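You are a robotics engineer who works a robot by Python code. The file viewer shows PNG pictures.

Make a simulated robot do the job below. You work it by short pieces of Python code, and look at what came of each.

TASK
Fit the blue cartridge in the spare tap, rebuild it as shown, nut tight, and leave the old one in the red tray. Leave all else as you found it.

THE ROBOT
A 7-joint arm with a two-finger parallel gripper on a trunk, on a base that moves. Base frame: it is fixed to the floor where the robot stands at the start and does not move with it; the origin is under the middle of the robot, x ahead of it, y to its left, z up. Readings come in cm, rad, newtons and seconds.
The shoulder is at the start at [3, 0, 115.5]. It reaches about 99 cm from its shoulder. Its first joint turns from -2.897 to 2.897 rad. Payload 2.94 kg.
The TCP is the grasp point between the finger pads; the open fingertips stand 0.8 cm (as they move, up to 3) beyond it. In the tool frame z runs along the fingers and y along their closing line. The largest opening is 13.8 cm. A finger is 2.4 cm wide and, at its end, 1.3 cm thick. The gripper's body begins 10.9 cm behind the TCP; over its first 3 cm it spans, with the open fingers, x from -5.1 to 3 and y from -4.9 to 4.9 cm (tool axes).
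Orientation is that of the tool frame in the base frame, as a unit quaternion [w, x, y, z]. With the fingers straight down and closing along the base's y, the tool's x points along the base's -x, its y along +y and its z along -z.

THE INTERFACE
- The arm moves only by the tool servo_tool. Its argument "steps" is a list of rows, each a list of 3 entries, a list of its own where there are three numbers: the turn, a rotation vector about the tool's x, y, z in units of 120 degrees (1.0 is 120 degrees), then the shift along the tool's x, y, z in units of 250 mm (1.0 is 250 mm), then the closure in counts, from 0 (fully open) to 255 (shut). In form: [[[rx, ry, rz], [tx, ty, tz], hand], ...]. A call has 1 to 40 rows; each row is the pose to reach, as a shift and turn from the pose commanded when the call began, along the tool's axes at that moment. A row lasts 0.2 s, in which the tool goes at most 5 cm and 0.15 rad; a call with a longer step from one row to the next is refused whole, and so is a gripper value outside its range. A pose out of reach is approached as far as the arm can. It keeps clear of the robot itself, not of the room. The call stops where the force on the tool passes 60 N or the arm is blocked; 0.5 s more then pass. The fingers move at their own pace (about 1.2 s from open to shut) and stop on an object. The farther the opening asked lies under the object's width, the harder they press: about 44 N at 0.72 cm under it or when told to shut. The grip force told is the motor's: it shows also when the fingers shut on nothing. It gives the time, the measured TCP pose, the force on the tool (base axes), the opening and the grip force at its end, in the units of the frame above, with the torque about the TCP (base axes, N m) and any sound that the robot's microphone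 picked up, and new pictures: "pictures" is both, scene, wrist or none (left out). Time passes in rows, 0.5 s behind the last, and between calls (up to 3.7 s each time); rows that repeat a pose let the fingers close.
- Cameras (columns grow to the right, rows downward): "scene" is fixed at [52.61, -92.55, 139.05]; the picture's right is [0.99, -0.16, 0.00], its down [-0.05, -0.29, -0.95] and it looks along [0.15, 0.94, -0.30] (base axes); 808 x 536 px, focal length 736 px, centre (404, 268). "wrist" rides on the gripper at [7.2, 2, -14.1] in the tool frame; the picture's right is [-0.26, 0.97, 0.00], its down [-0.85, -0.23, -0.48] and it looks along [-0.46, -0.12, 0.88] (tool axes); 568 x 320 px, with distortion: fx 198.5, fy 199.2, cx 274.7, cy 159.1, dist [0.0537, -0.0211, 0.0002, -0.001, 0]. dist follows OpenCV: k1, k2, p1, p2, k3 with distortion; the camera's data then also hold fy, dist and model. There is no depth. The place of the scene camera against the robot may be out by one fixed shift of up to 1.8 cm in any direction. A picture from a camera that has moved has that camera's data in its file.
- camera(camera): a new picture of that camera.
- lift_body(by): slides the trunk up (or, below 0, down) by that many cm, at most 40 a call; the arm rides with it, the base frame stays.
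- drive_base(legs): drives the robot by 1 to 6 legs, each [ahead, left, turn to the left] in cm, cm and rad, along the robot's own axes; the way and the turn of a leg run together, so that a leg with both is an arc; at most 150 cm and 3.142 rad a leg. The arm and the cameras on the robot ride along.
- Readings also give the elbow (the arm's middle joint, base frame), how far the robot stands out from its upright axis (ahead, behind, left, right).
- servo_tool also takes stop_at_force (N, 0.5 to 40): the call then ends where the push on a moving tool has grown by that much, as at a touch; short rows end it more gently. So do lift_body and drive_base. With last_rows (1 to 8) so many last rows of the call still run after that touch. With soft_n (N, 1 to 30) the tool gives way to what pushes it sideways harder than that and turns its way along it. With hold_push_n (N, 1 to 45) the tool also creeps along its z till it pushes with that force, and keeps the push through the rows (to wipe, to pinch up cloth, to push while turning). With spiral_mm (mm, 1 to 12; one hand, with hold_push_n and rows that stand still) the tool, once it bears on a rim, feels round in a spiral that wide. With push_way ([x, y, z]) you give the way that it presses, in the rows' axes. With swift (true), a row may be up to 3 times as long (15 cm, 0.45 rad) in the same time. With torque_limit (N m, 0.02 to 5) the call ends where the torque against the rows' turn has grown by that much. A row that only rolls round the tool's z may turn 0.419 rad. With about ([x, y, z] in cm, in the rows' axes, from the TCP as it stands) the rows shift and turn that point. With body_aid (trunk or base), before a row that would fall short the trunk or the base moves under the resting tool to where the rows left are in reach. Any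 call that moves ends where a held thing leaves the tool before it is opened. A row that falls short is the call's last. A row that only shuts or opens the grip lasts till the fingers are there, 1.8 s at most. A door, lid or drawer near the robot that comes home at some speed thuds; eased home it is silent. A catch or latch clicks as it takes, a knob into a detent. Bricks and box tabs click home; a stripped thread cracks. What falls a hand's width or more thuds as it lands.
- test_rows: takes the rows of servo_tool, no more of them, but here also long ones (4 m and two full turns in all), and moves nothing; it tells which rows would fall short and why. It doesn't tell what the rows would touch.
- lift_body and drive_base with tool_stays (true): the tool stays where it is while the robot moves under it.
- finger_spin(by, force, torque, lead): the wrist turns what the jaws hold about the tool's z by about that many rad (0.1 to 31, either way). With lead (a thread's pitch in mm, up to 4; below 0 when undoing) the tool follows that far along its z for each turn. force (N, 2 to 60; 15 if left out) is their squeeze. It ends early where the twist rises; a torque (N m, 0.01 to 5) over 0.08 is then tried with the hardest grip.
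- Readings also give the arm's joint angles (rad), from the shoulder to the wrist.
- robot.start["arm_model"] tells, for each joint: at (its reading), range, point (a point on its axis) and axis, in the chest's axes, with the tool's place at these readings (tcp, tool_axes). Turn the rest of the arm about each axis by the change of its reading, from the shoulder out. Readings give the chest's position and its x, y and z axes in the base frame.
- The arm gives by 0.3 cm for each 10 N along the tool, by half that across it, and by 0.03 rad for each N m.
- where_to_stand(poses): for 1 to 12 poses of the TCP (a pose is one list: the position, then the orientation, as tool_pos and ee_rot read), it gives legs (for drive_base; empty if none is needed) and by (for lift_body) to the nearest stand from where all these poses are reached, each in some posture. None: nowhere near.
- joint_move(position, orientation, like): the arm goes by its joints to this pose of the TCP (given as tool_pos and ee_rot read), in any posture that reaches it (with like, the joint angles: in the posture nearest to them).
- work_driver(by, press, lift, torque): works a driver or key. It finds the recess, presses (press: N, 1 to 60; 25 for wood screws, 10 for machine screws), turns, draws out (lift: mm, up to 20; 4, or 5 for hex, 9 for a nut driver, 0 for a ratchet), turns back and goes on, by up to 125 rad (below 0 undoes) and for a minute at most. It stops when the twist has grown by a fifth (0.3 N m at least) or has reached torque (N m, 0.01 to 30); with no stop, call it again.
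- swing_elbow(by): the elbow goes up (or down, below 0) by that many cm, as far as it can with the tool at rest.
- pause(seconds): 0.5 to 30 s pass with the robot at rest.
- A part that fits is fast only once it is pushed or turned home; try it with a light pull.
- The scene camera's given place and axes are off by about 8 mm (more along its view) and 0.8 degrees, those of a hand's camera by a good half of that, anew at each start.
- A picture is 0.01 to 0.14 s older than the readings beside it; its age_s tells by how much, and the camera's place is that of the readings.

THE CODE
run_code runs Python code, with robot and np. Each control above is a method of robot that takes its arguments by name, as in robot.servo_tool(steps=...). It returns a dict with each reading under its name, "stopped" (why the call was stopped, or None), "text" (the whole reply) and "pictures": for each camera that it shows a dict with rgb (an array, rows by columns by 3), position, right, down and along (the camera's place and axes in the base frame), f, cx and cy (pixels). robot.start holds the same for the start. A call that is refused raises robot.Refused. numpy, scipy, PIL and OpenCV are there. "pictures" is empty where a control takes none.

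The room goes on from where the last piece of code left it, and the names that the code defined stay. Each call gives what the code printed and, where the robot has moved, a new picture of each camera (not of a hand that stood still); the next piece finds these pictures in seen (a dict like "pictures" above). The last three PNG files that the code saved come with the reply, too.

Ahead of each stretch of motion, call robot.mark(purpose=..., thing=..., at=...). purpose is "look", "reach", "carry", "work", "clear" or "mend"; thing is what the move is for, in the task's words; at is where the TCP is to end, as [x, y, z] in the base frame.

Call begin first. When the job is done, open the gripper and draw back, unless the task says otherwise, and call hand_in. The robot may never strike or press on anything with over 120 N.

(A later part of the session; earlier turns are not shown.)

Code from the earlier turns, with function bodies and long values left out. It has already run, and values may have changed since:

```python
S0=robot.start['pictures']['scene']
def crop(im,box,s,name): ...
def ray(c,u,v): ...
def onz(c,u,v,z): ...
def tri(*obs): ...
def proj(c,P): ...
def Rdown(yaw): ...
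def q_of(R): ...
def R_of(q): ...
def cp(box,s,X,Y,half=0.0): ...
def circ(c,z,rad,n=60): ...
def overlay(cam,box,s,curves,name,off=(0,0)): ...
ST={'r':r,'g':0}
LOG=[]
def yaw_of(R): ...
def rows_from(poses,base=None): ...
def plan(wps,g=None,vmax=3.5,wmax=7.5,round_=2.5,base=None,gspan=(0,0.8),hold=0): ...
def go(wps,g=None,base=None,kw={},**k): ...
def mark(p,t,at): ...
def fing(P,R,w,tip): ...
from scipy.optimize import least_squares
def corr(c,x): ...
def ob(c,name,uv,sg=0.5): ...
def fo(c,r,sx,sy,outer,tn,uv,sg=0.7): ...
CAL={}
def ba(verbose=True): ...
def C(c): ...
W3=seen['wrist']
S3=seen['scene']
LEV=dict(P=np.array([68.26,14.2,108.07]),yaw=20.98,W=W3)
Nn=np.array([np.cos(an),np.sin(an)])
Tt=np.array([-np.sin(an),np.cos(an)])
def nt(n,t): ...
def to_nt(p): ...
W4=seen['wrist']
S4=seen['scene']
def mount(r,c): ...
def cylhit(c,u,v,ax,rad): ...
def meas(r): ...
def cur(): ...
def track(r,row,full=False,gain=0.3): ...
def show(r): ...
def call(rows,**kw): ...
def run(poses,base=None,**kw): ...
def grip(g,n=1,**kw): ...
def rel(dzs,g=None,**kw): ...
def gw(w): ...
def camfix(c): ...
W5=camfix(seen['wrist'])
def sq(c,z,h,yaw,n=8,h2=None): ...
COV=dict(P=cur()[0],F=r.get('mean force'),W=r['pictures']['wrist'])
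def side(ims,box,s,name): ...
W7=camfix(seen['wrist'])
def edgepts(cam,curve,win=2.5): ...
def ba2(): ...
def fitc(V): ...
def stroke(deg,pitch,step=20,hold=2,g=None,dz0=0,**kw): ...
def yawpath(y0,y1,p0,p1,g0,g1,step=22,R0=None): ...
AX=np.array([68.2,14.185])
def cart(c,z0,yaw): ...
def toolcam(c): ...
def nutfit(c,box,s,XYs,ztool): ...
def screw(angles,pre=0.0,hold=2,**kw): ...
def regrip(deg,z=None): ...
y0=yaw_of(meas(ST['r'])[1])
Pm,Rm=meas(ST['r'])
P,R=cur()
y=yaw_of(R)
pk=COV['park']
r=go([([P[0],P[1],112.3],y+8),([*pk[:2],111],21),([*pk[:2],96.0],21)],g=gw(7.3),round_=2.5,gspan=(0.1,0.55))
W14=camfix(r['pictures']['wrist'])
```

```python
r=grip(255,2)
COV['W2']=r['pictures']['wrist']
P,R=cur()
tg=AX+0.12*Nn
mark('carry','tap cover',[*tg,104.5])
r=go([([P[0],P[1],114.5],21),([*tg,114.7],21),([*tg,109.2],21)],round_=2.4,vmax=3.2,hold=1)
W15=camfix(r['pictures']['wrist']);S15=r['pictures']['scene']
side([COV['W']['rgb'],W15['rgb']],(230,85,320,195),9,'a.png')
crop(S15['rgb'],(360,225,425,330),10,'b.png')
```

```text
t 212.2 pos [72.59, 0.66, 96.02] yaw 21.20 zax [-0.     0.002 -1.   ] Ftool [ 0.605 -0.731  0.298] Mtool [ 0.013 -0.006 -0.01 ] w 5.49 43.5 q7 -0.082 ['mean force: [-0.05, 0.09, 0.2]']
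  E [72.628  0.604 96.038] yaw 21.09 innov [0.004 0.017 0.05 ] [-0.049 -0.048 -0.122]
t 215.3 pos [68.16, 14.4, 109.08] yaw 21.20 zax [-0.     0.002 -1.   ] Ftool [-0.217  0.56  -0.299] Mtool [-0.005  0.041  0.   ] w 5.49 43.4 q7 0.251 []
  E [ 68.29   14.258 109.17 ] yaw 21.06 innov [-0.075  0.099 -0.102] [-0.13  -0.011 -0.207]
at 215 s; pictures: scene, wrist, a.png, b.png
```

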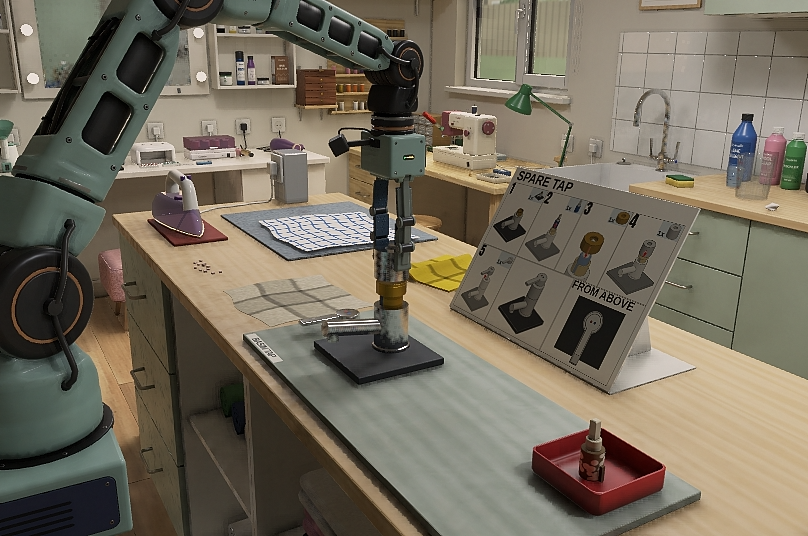

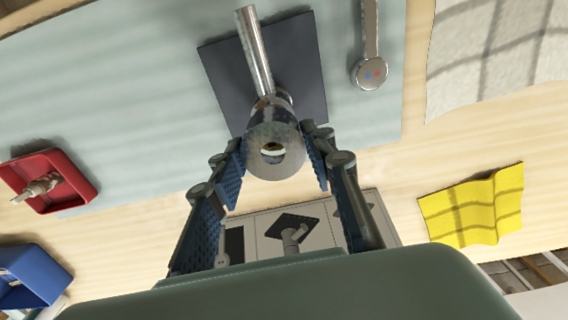

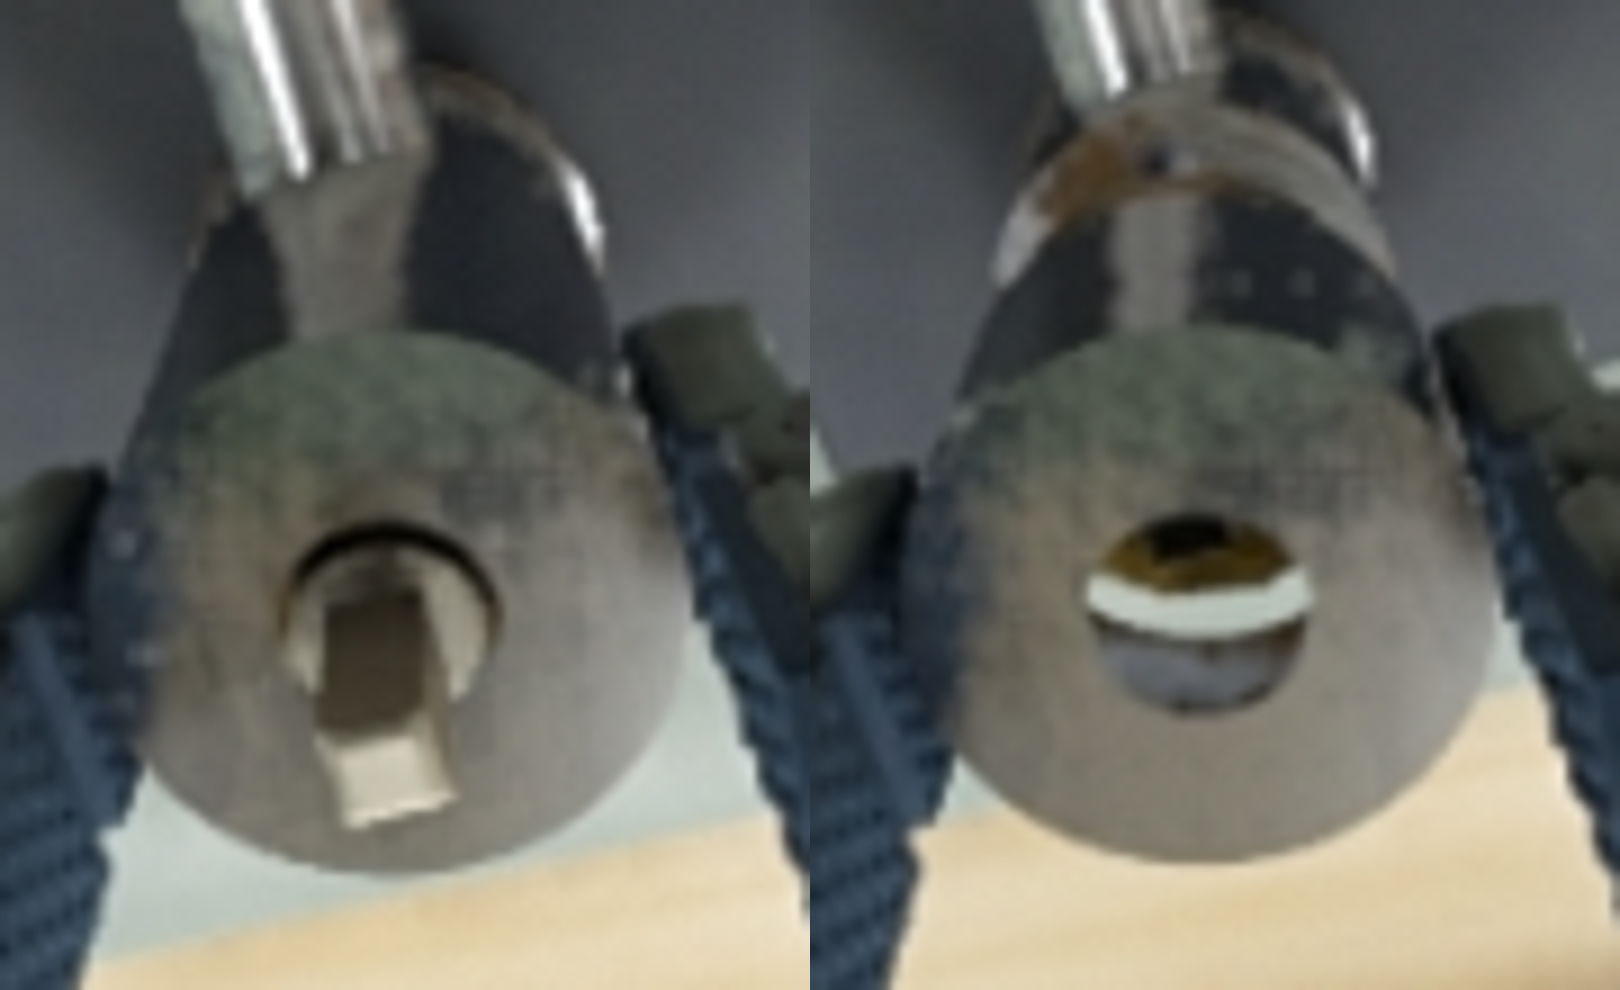

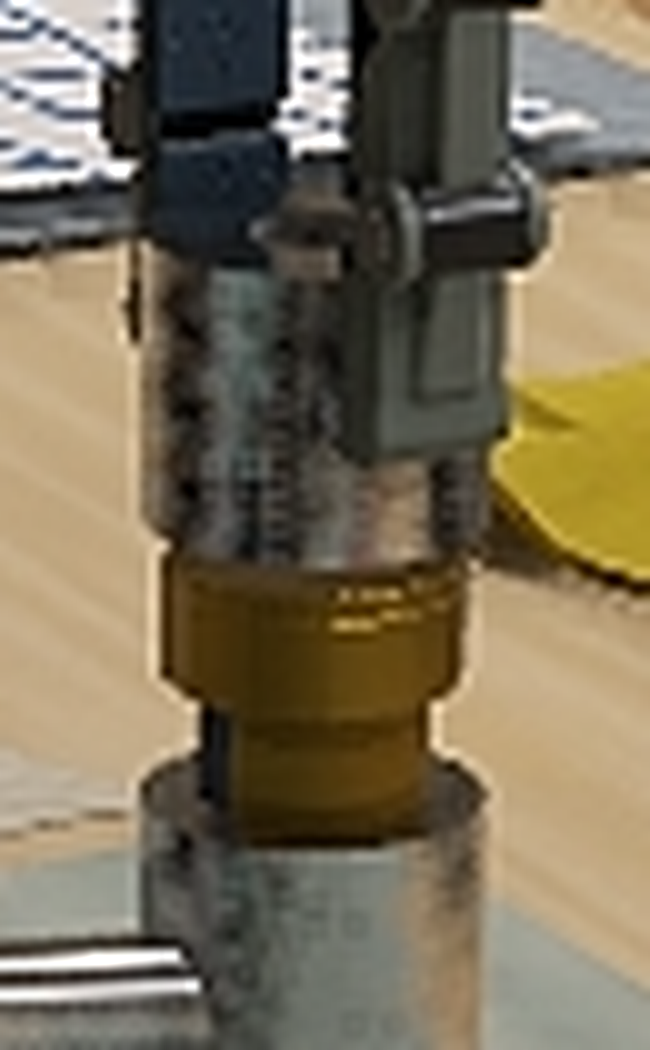

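```python
mark('work','tap cover',[*AX,104.45])
r=rel([(0.03,-0.12,z) for z in (0.2,0.55,0.95,1.4,1.9,2.4,2.9,3.4,3.9,4.3,4.7,5.0,5.3,5.6)],stop_at_force=22)
side([COV['W']['rgb'],r['pictures']['wrist']['rgb']],(230,85,320,195),9,'a.png')
side([LOG[7]['pictures']['scene']['rgb'],r['pictures']['scene']['rgb']],(360,240,425,330),10,'b.png')
```

```text
t 218.5 pos [68.14, 14.14, 104.57] yaw 21.20 zax [ 0.002  0.002 -1.   ] Ftool [  4.602  -1.168 -19.813] Mtool [0.071 0.178 0.02 ] w 5.49 43.6 q7 0.227 ['heard: snap']
  E [ 68.279  14.155 103.691] yaw 21.09 innov [-0.082  0.055  0.407] [-0.088 -0.19  -0.09 ]
at 219 s; pictures: scene, wrist, a.png, b.png
```

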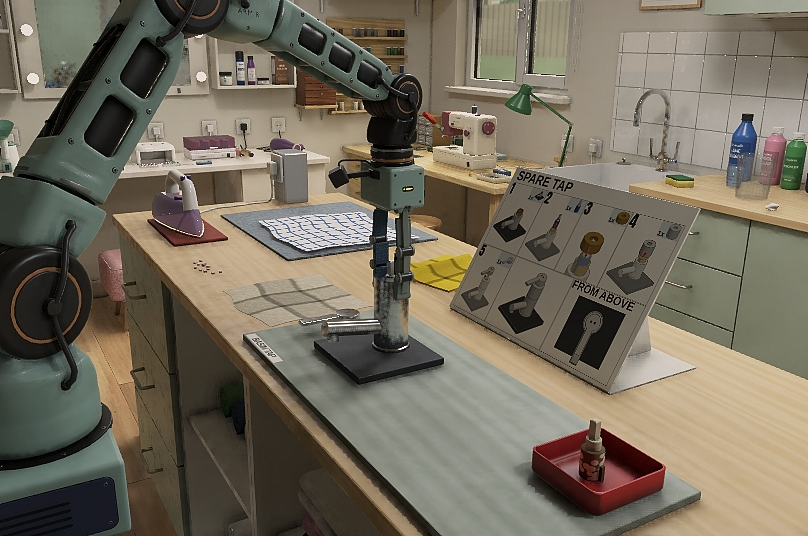

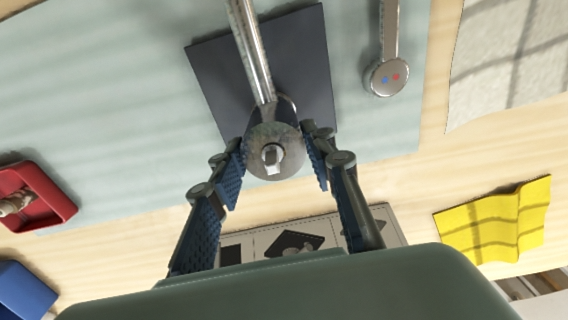

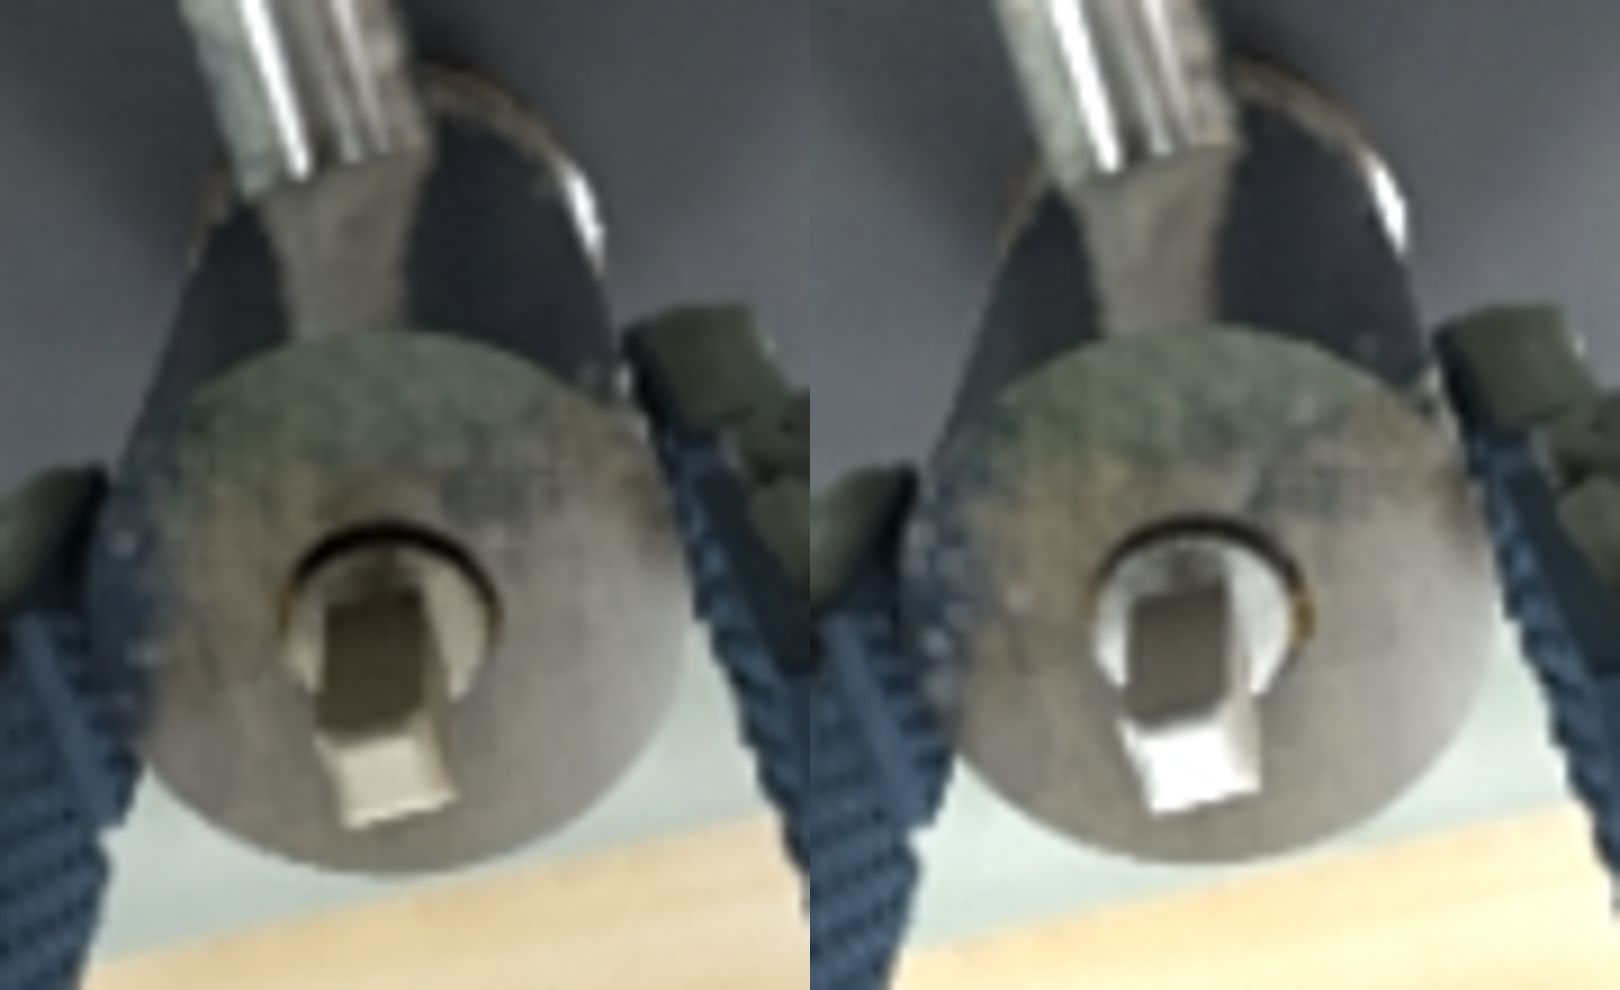

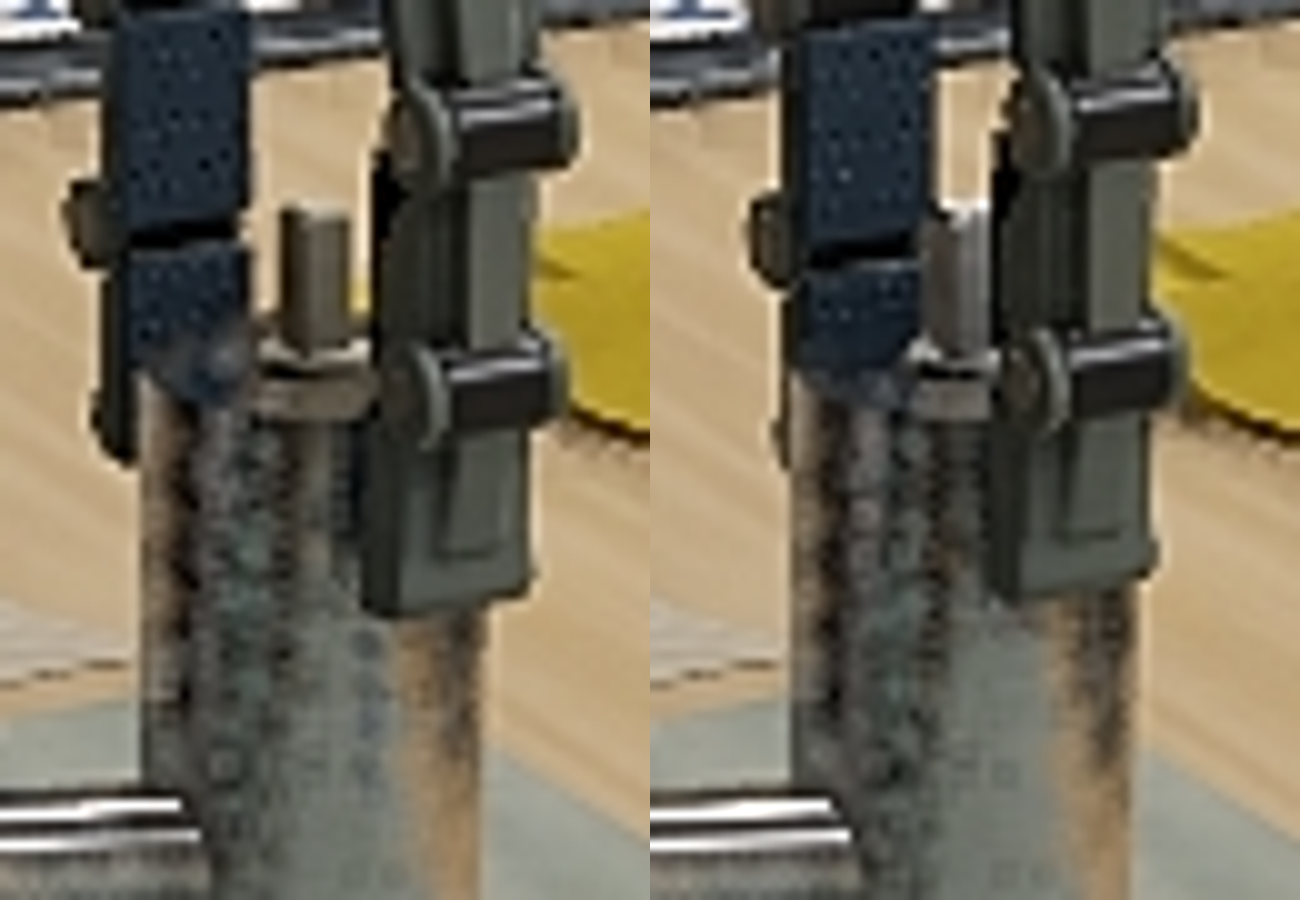

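```python
ST['E']=(np.array([68.28,14.155,103.58]),cur()[1])
r=rel([(0.04,0,-0.5),(0.06,0,-0.95),(0.06,0,-1.15),(0.06,0,-1.15),(0.06,0,-1.15),(0.06,0,-1.15)])
side([LOG[-2]['pictures']['scene']['rgb'],r['pictures']['scene']['rgb']],(360,240,425,330),10,'b.png')
```

```text
t 219.8 pos [68.14, 14.14, 104.58] yaw 21.20 zax [ 0.002  0.002 -1.   ] Ftool [ 0.209 -0.791  5.598] Mtool [-0.028 -0.15   0.02 ] w 5.49 43.7 q7 0.227 ['mean force: [-0.41, -0.2, -4.35]']
  E [ 68.208  14.14  104.724] yaw 21.11 innov [-0.051  0.026 -0.02 ] [-0.057 -0.114 -0.063]
at 220 s; pictures: scene, wrist, b.png
```

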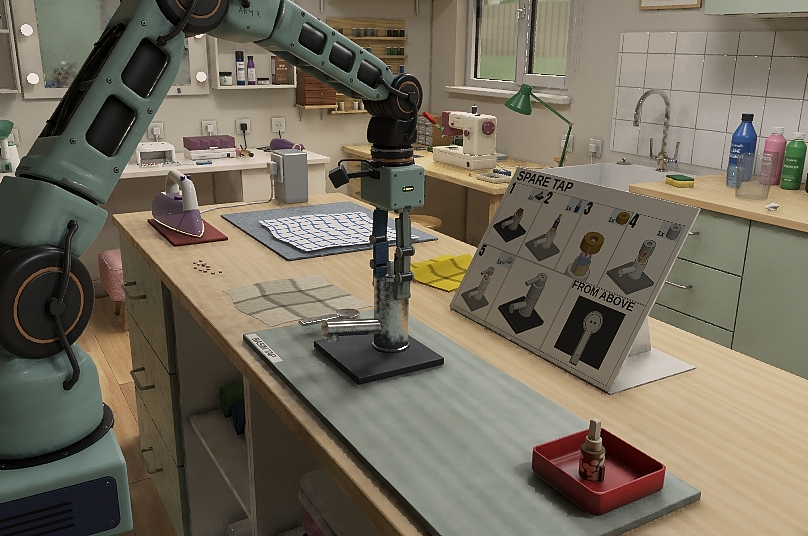

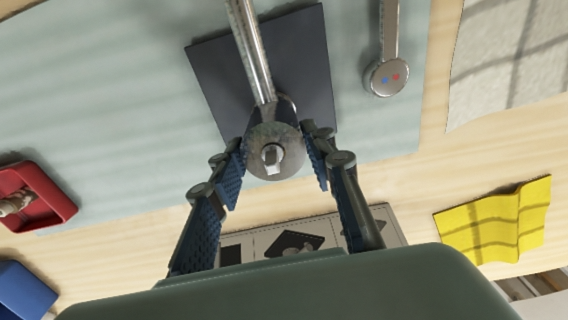

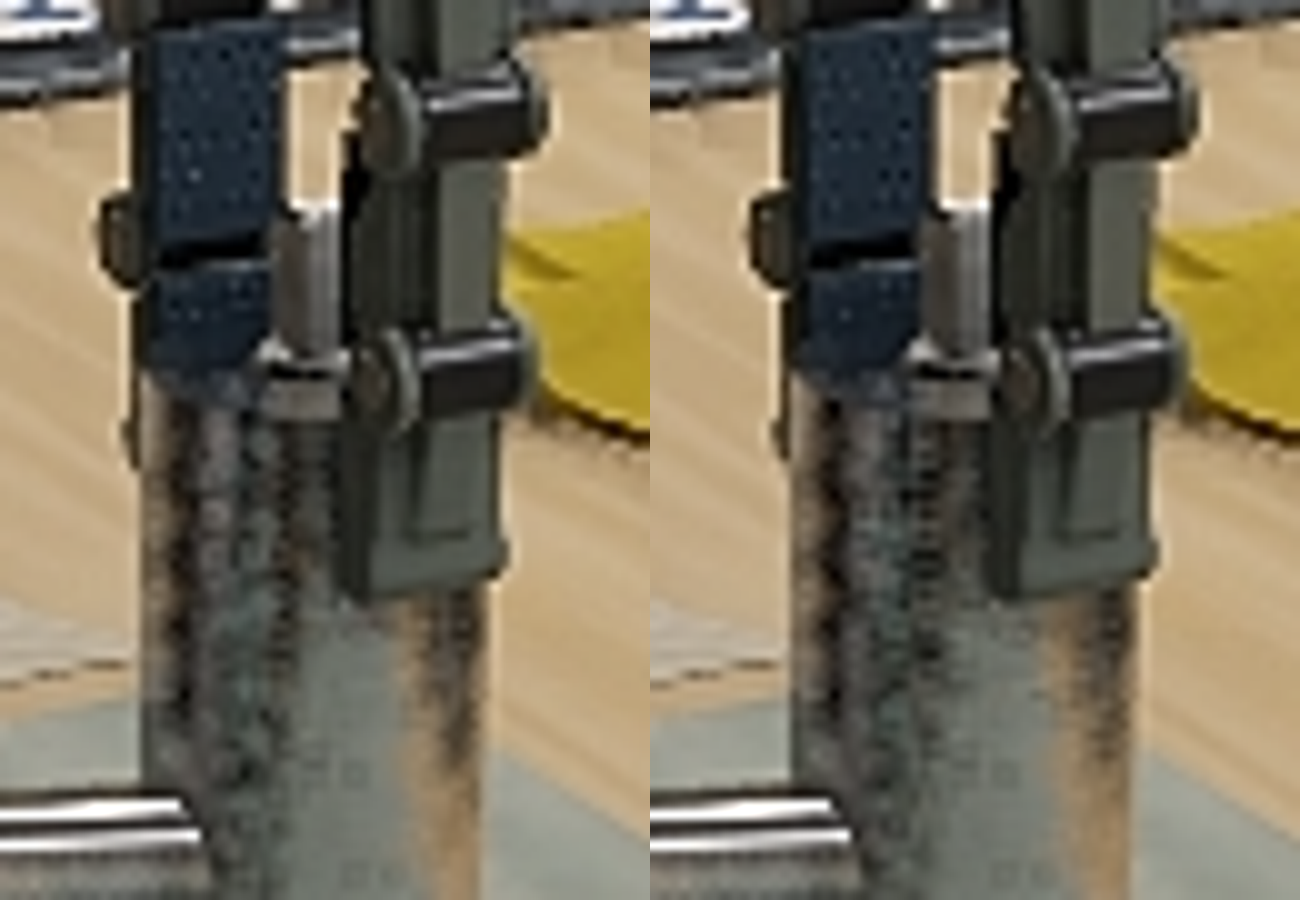

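```python
mark('clear','tap cover',[*AX,111])
r=call([[[0,0,0],[0,0,0.12/25],gw(7.1)]])
COV['Sdone']=r['pictures']['scene'];COV['Wdone']=camfix(r['pictures']['wrist'])
P,R=cur()
pk=LEV['park']
mark('reach','tap lever',[*pk[:2],94.35])
r=go([([P[0],P[1],112.3],21),([*pk[:2],111],21),([*pk[:2],94.35],21)],g=gw(6.2),round_=2.5,gspan=(0.25,0.6))
W16=camfix(r['pictures']['wrist'])
side([W4['rgb'],W16['rgb']],(210,10,320,190),6,'a.png')
```

```text
t 220.6 pos [68.2, 14.27, 104.63] yaw 21.20 zax [ 0.002  0.002 -1.   ] Ftool [0.193 0.61  0.501] Mtool [-0.004  0.009  0.   ] w 7.02 0.1 q7 0.227 []
  E [ 68.223  14.17  104.602] yaw 21.13 innov [ 0.05   0.101 -0.006] [-0.015 -0.133 -0.061]
t 223.6 pos [62.4, 27.22, 94.39] yaw 21.09 zax [-0.002 -0.    -1.   ] Ftool [ 0.365 -0.395  0.601] Mtool [0. 0. 0.] w 6.1 0.1 q7 0.473 []
  E [62.409 27.158 94.354] yaw 21.01 innov [ 0.029 -0.042  0.012] [ 0.117  0.075 -0.032]
at 224 s; pictures: scene, wrist, a.png
```

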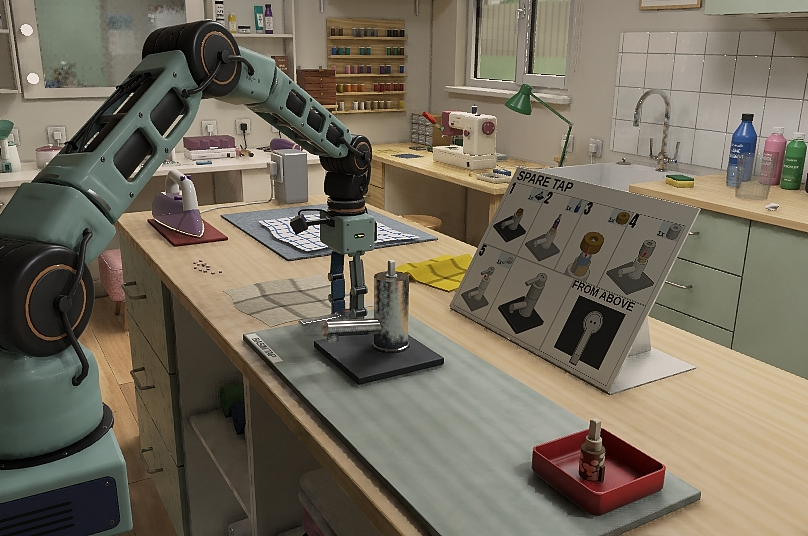

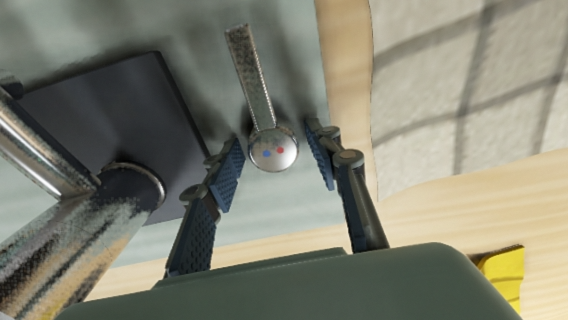

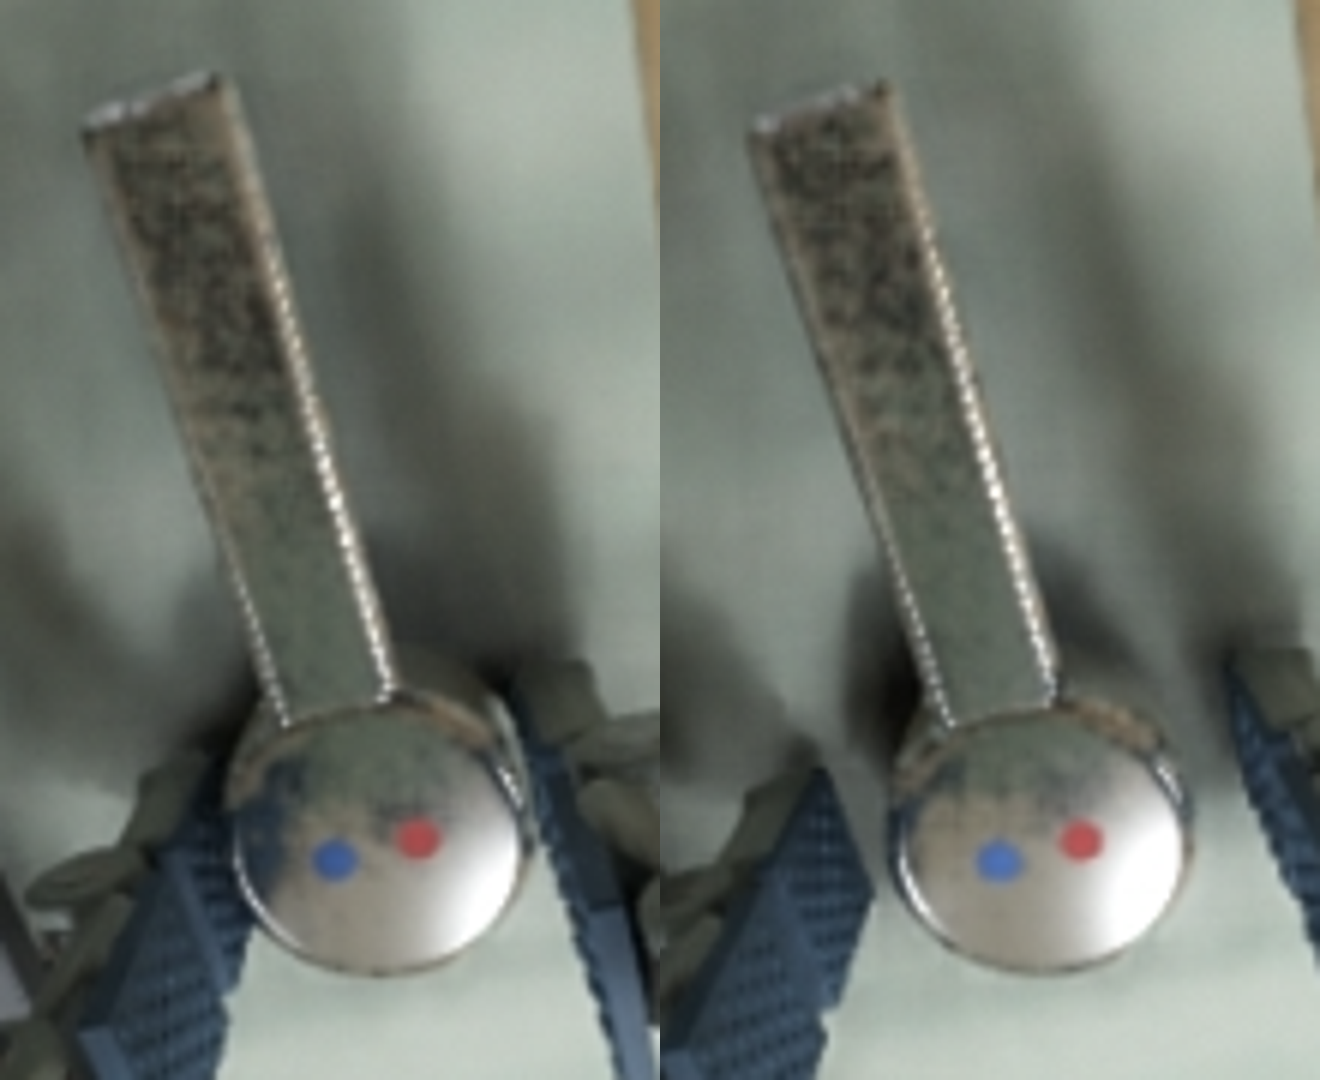

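```python
r=grip(255,2)
LEV['W2']=r['pictures']['wrist']
P,R=cur()
tg=np.array([68.225,14.22])-0.06*Tt-0.02*Nn
mark('carry','tap lever',[*tg,108.15])
r=go([([P[0],P[1],112.8],21),([*tg,113.0],21),([*tg,110.35],21)],round_=2.2,vmax=3.2,hold=1)
W17=camfix(r['pictures']['wrist']);S17=r['pictures']['scene']
side([LOG[3]['pictures']['wrist']['rgb'],W17['rgb']],(190,0,340,180),6,'a.png')
side([LOG[3]['pictures']['scene']['rgb'],S17['rgb']],(365,230,420,300),12,'b.png')
print(meas(LOG[3])[0],meas(r)[0])
```

```text
t 224.8 pos [62.41, 27.21, 94.39] yaw 21.09 zax [-0.002 -0.    -1.   ] Ftool [0.617 0.345 0.101] Mtool [-0.026  0.011 -0.02 ] w 4.48 42.7 q7 0.473 ['mean force: [0.13, 0.18, -0.18]']
  E [62.418 27.145 94.356] yaw 21.02 innov [ 0.029 -0.041  0.008] [ 0.056  0.053 -0.023]
t 227.7 pos [68.21, 14.22, 110.36] yaw 21.09 zax [-0.002 -0.    -1.   ] Ftool [0.356 0.459 1.401] Mtool [ 0.009  0.004 -0.01 ] w 4.48 42.9 q7 0.253 []
  E [ 68.236  14.18  110.345] yaw 21.01 innov [ 0.026  0.079 -0.018] [ 0.039  0.132 -0.041]
[ 68.246  14.201 109.521] [ 68.254  14.236 110.332]
at 228 s; pictures: scene, wrist, a.png, b.png
```

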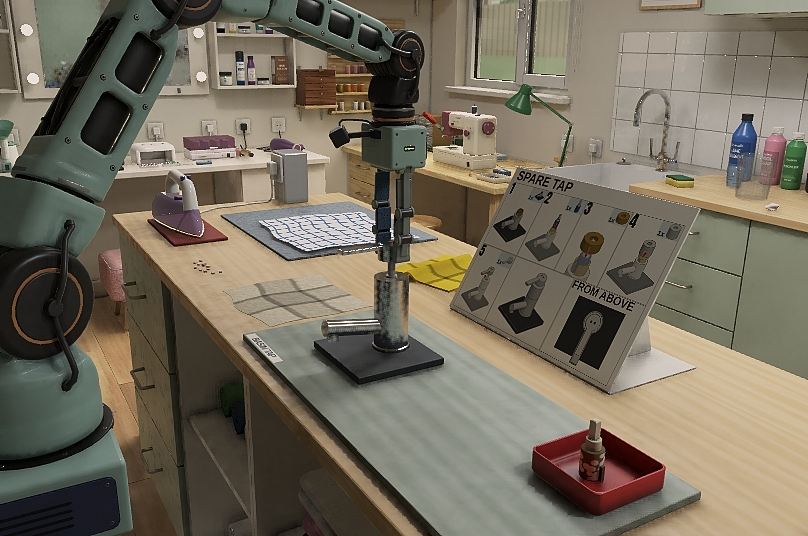

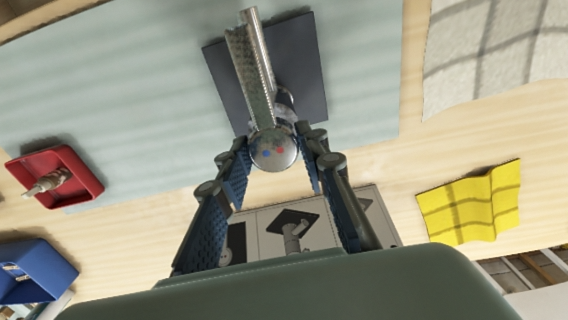

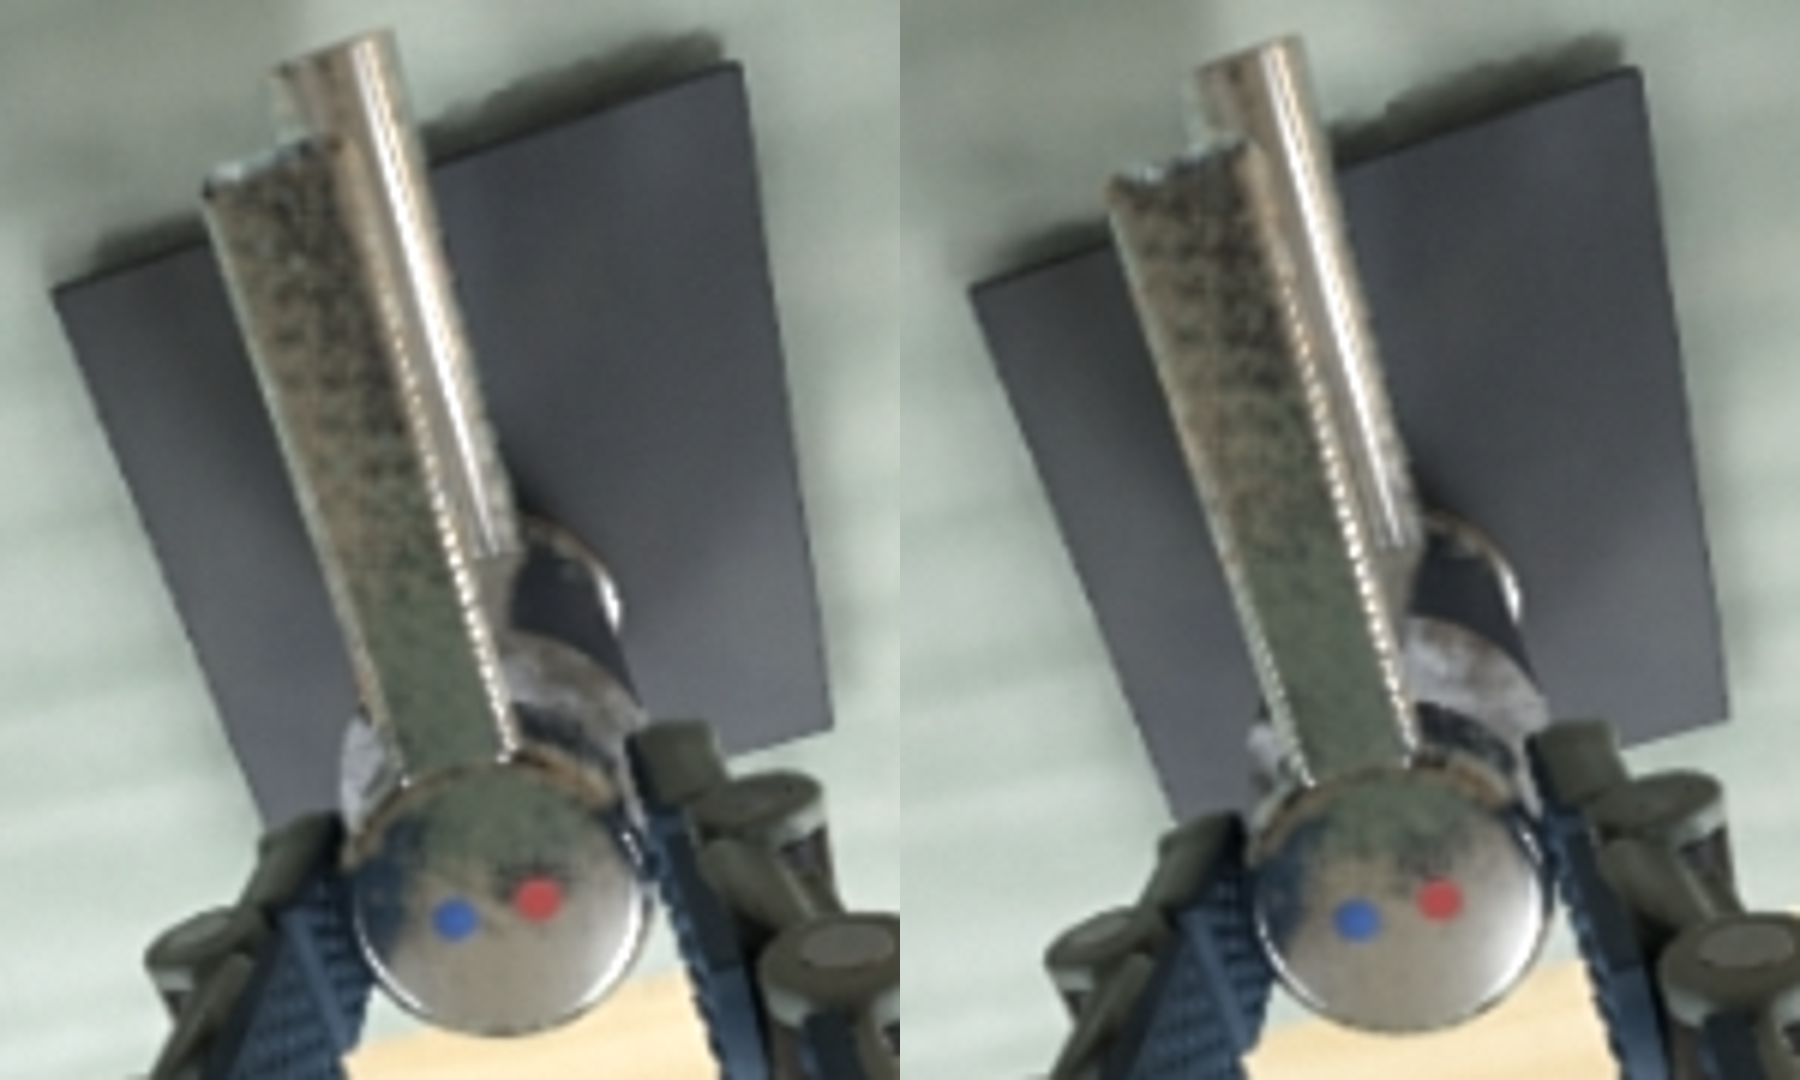

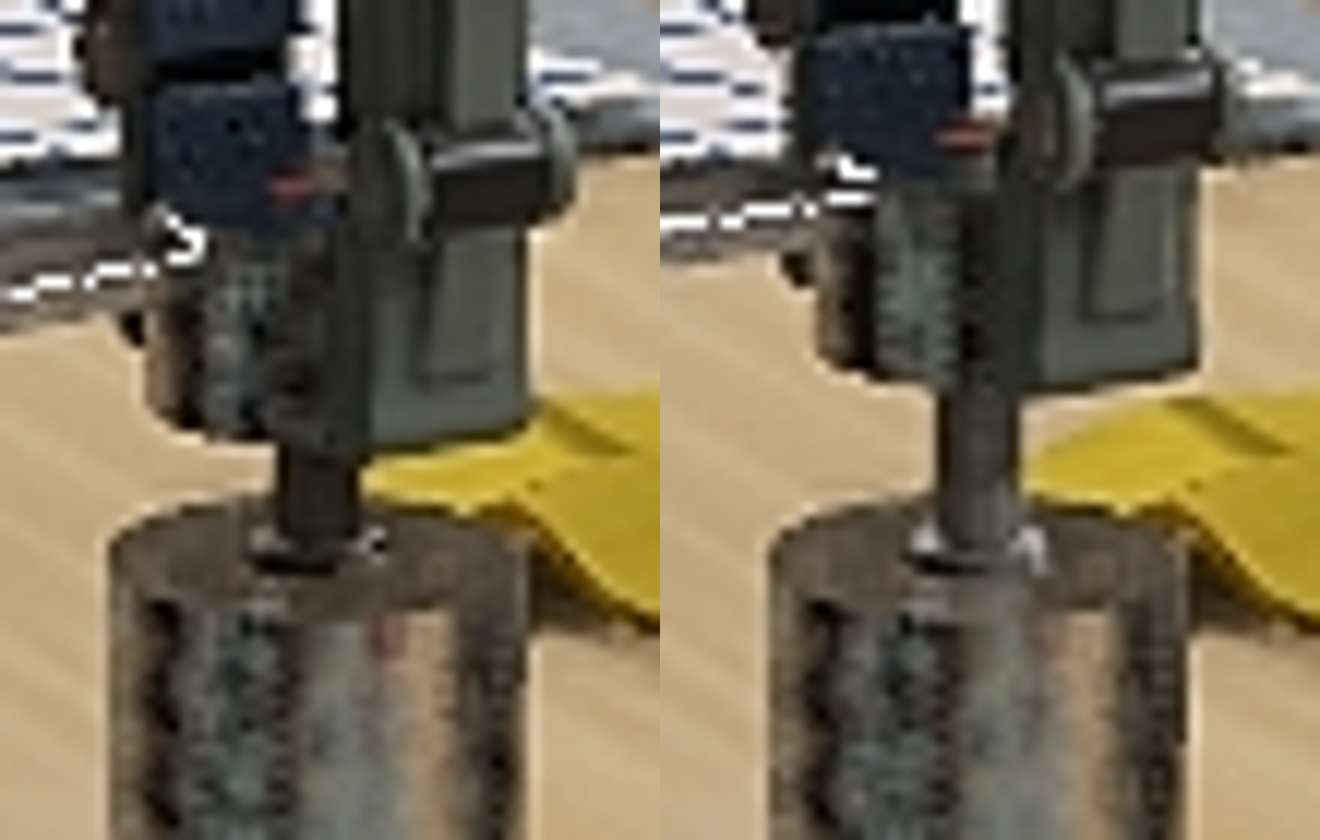

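```python
def pnp(c,obs):
    c=C(c)
    def res(x):
        d=dict(c);d['position']=c['position']+x[:3];d=corr(d,np.r_[0,0,0,x[3:]])
        return np.r_[np.concatenate([proj(d,CAL['pt'][n])[0]-uv for n,uv in obs])/0.3,x[3:]/0.001]
    s=least_squares(res,np.zeros(6));d=dict(c);d['position']=c['position']+s.x[:3];return corr(d,np.r_[0,0,0,s.x[3:]]),s.fun
b=(190,0)
ca,fa=pnp(LOG[3]['pictures']['wrist'],[('A',cp(b,6,742,63)),('B',cp(b,6,52,292)),('D',cp(b,6,833,727))])
cb,fb=pnp(ST['r']['pictures']['wrist'],[('A',cp(b,6,742,68)),('B',cp(b,6,70,290)),('D',cp(b,6,828,718))])
print(ca['position'],cb['position'],fa,fb)
def hub(c,uv,depth=15.7):
    o,d=ray(c,*uv);return o+d*depth/(d@c['along'])
ha=hub(ca,cp(b,6,496,910));hb=hub(cb,cp(b,6,499,911));print(ha,hb,to_nt(hb-ha))
side([S4['rgb'],COV['Sdone']['rgb'],LOG[-3]['pictures']['scene']['rgb']],(378,255,405,285),20,'b.png')
side([W5['rgb'],COV['Wdone']['rgb']],(250,135,295,185),18,'a.png')
```

```text
[ 60.907  13.598 123.665] [ 61.031  13.57  124.533] [-1.277 -0.291  0.069  0.646  1.538 -0.403 -0.069  0.406 -0.686] [-1.859 -0.034 -0.186  0.814  2.565 -0.935 -0.101  0.553 -1.014]
[ 67.839  14.167 109.577] [ 67.934  14.149 110.431] [ 0.082 -0.051]
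at 228 s; pictures: b.png, a.png
```

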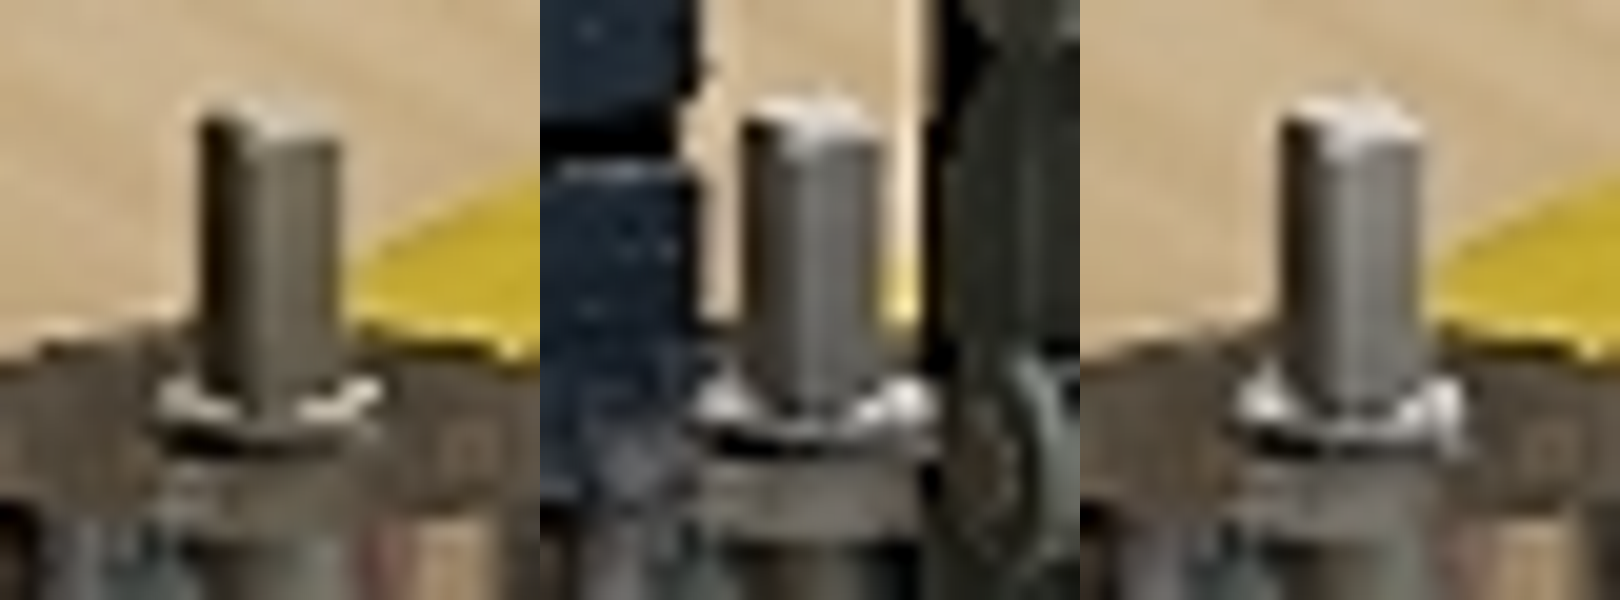

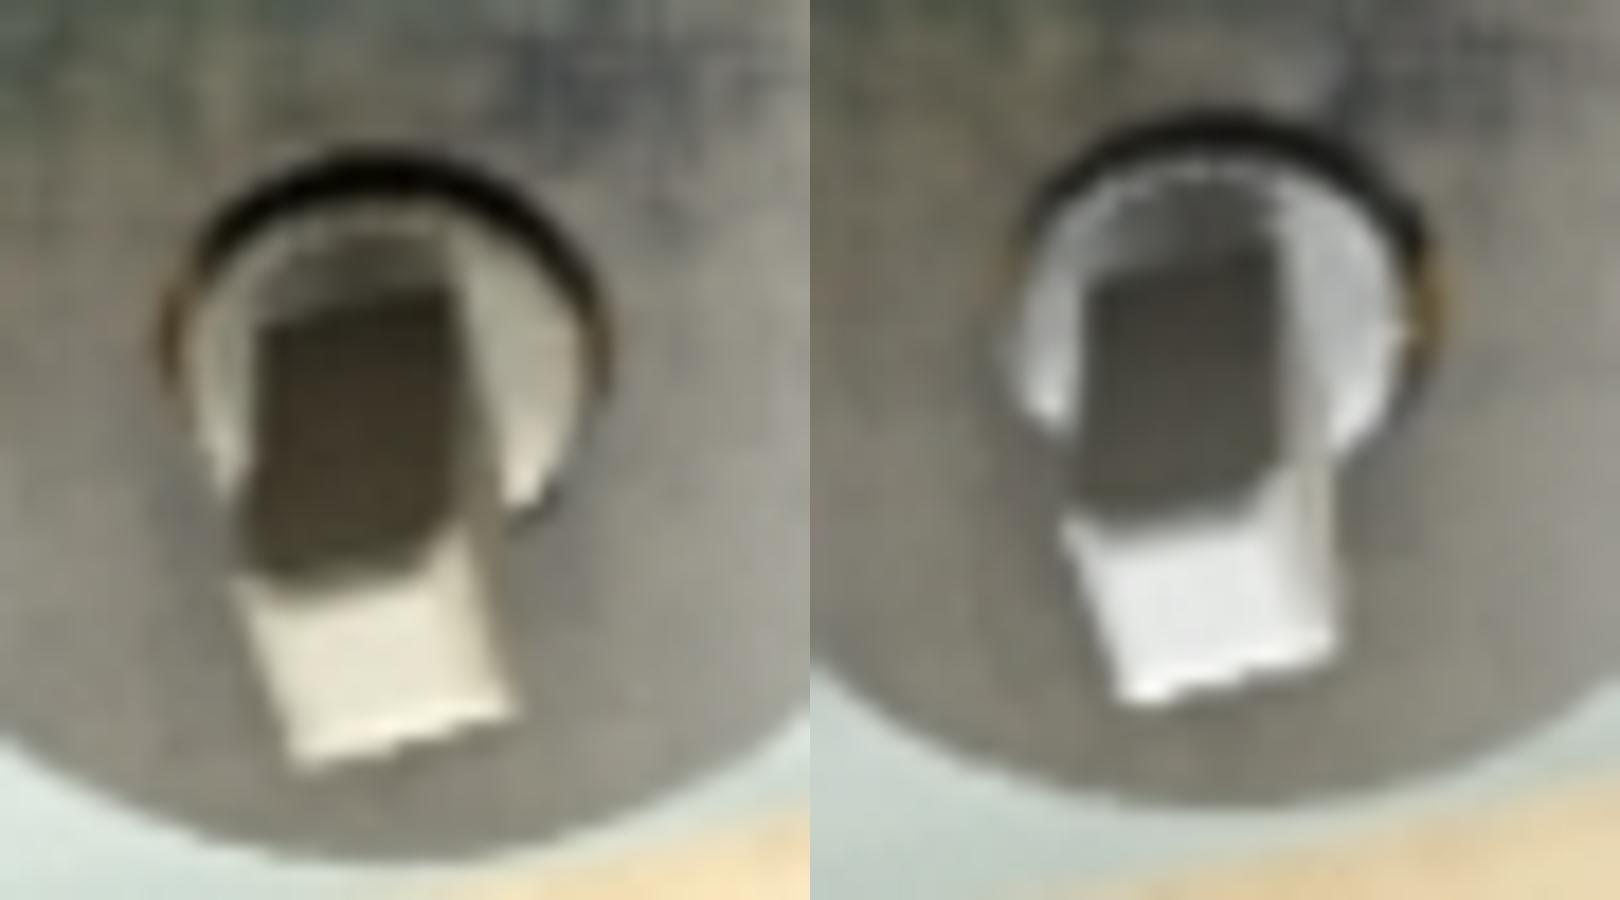

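```python
mark('work','tap lever',[68.12,14.14,108.15])
r=rel([(0.14,0,z) for z in (0.08,0.25,0.45,0.7,1.0,1.35,1.7,2.0,2.3,2.6)],stop_at_force=9)
side([S3['rgb'],r['pictures']['scene']['rgb']],(365,230,420,300),12,'b.png')
side([W3['rgb'],r['pictures']['wrist']['rgb']],(190,0,340,180),6,'a.png')
```

```text
t 230.5 pos [68.28, 14.21, 108.2] yaw 21.20 zax [ 0.004  0.001 -1.   ] Ftool [-0.411 -0.052 -0.398] Mtool [ 0.018 -0.047  0.03 ] w 4.48 42.9 q7 0.253 ["stopped in row 10: the force on the tool changed by as much as was asked; the commanded pose now lies on the row's line, as far along as the tool got"]
  E [ 68.144  14.153 108.219] yaw 21.06 innov [0.077 0.057 0.471] [ 0.025 -0.279 -0.156]
at 230 s; pictures: scene, wrist, b.png, a.png
```

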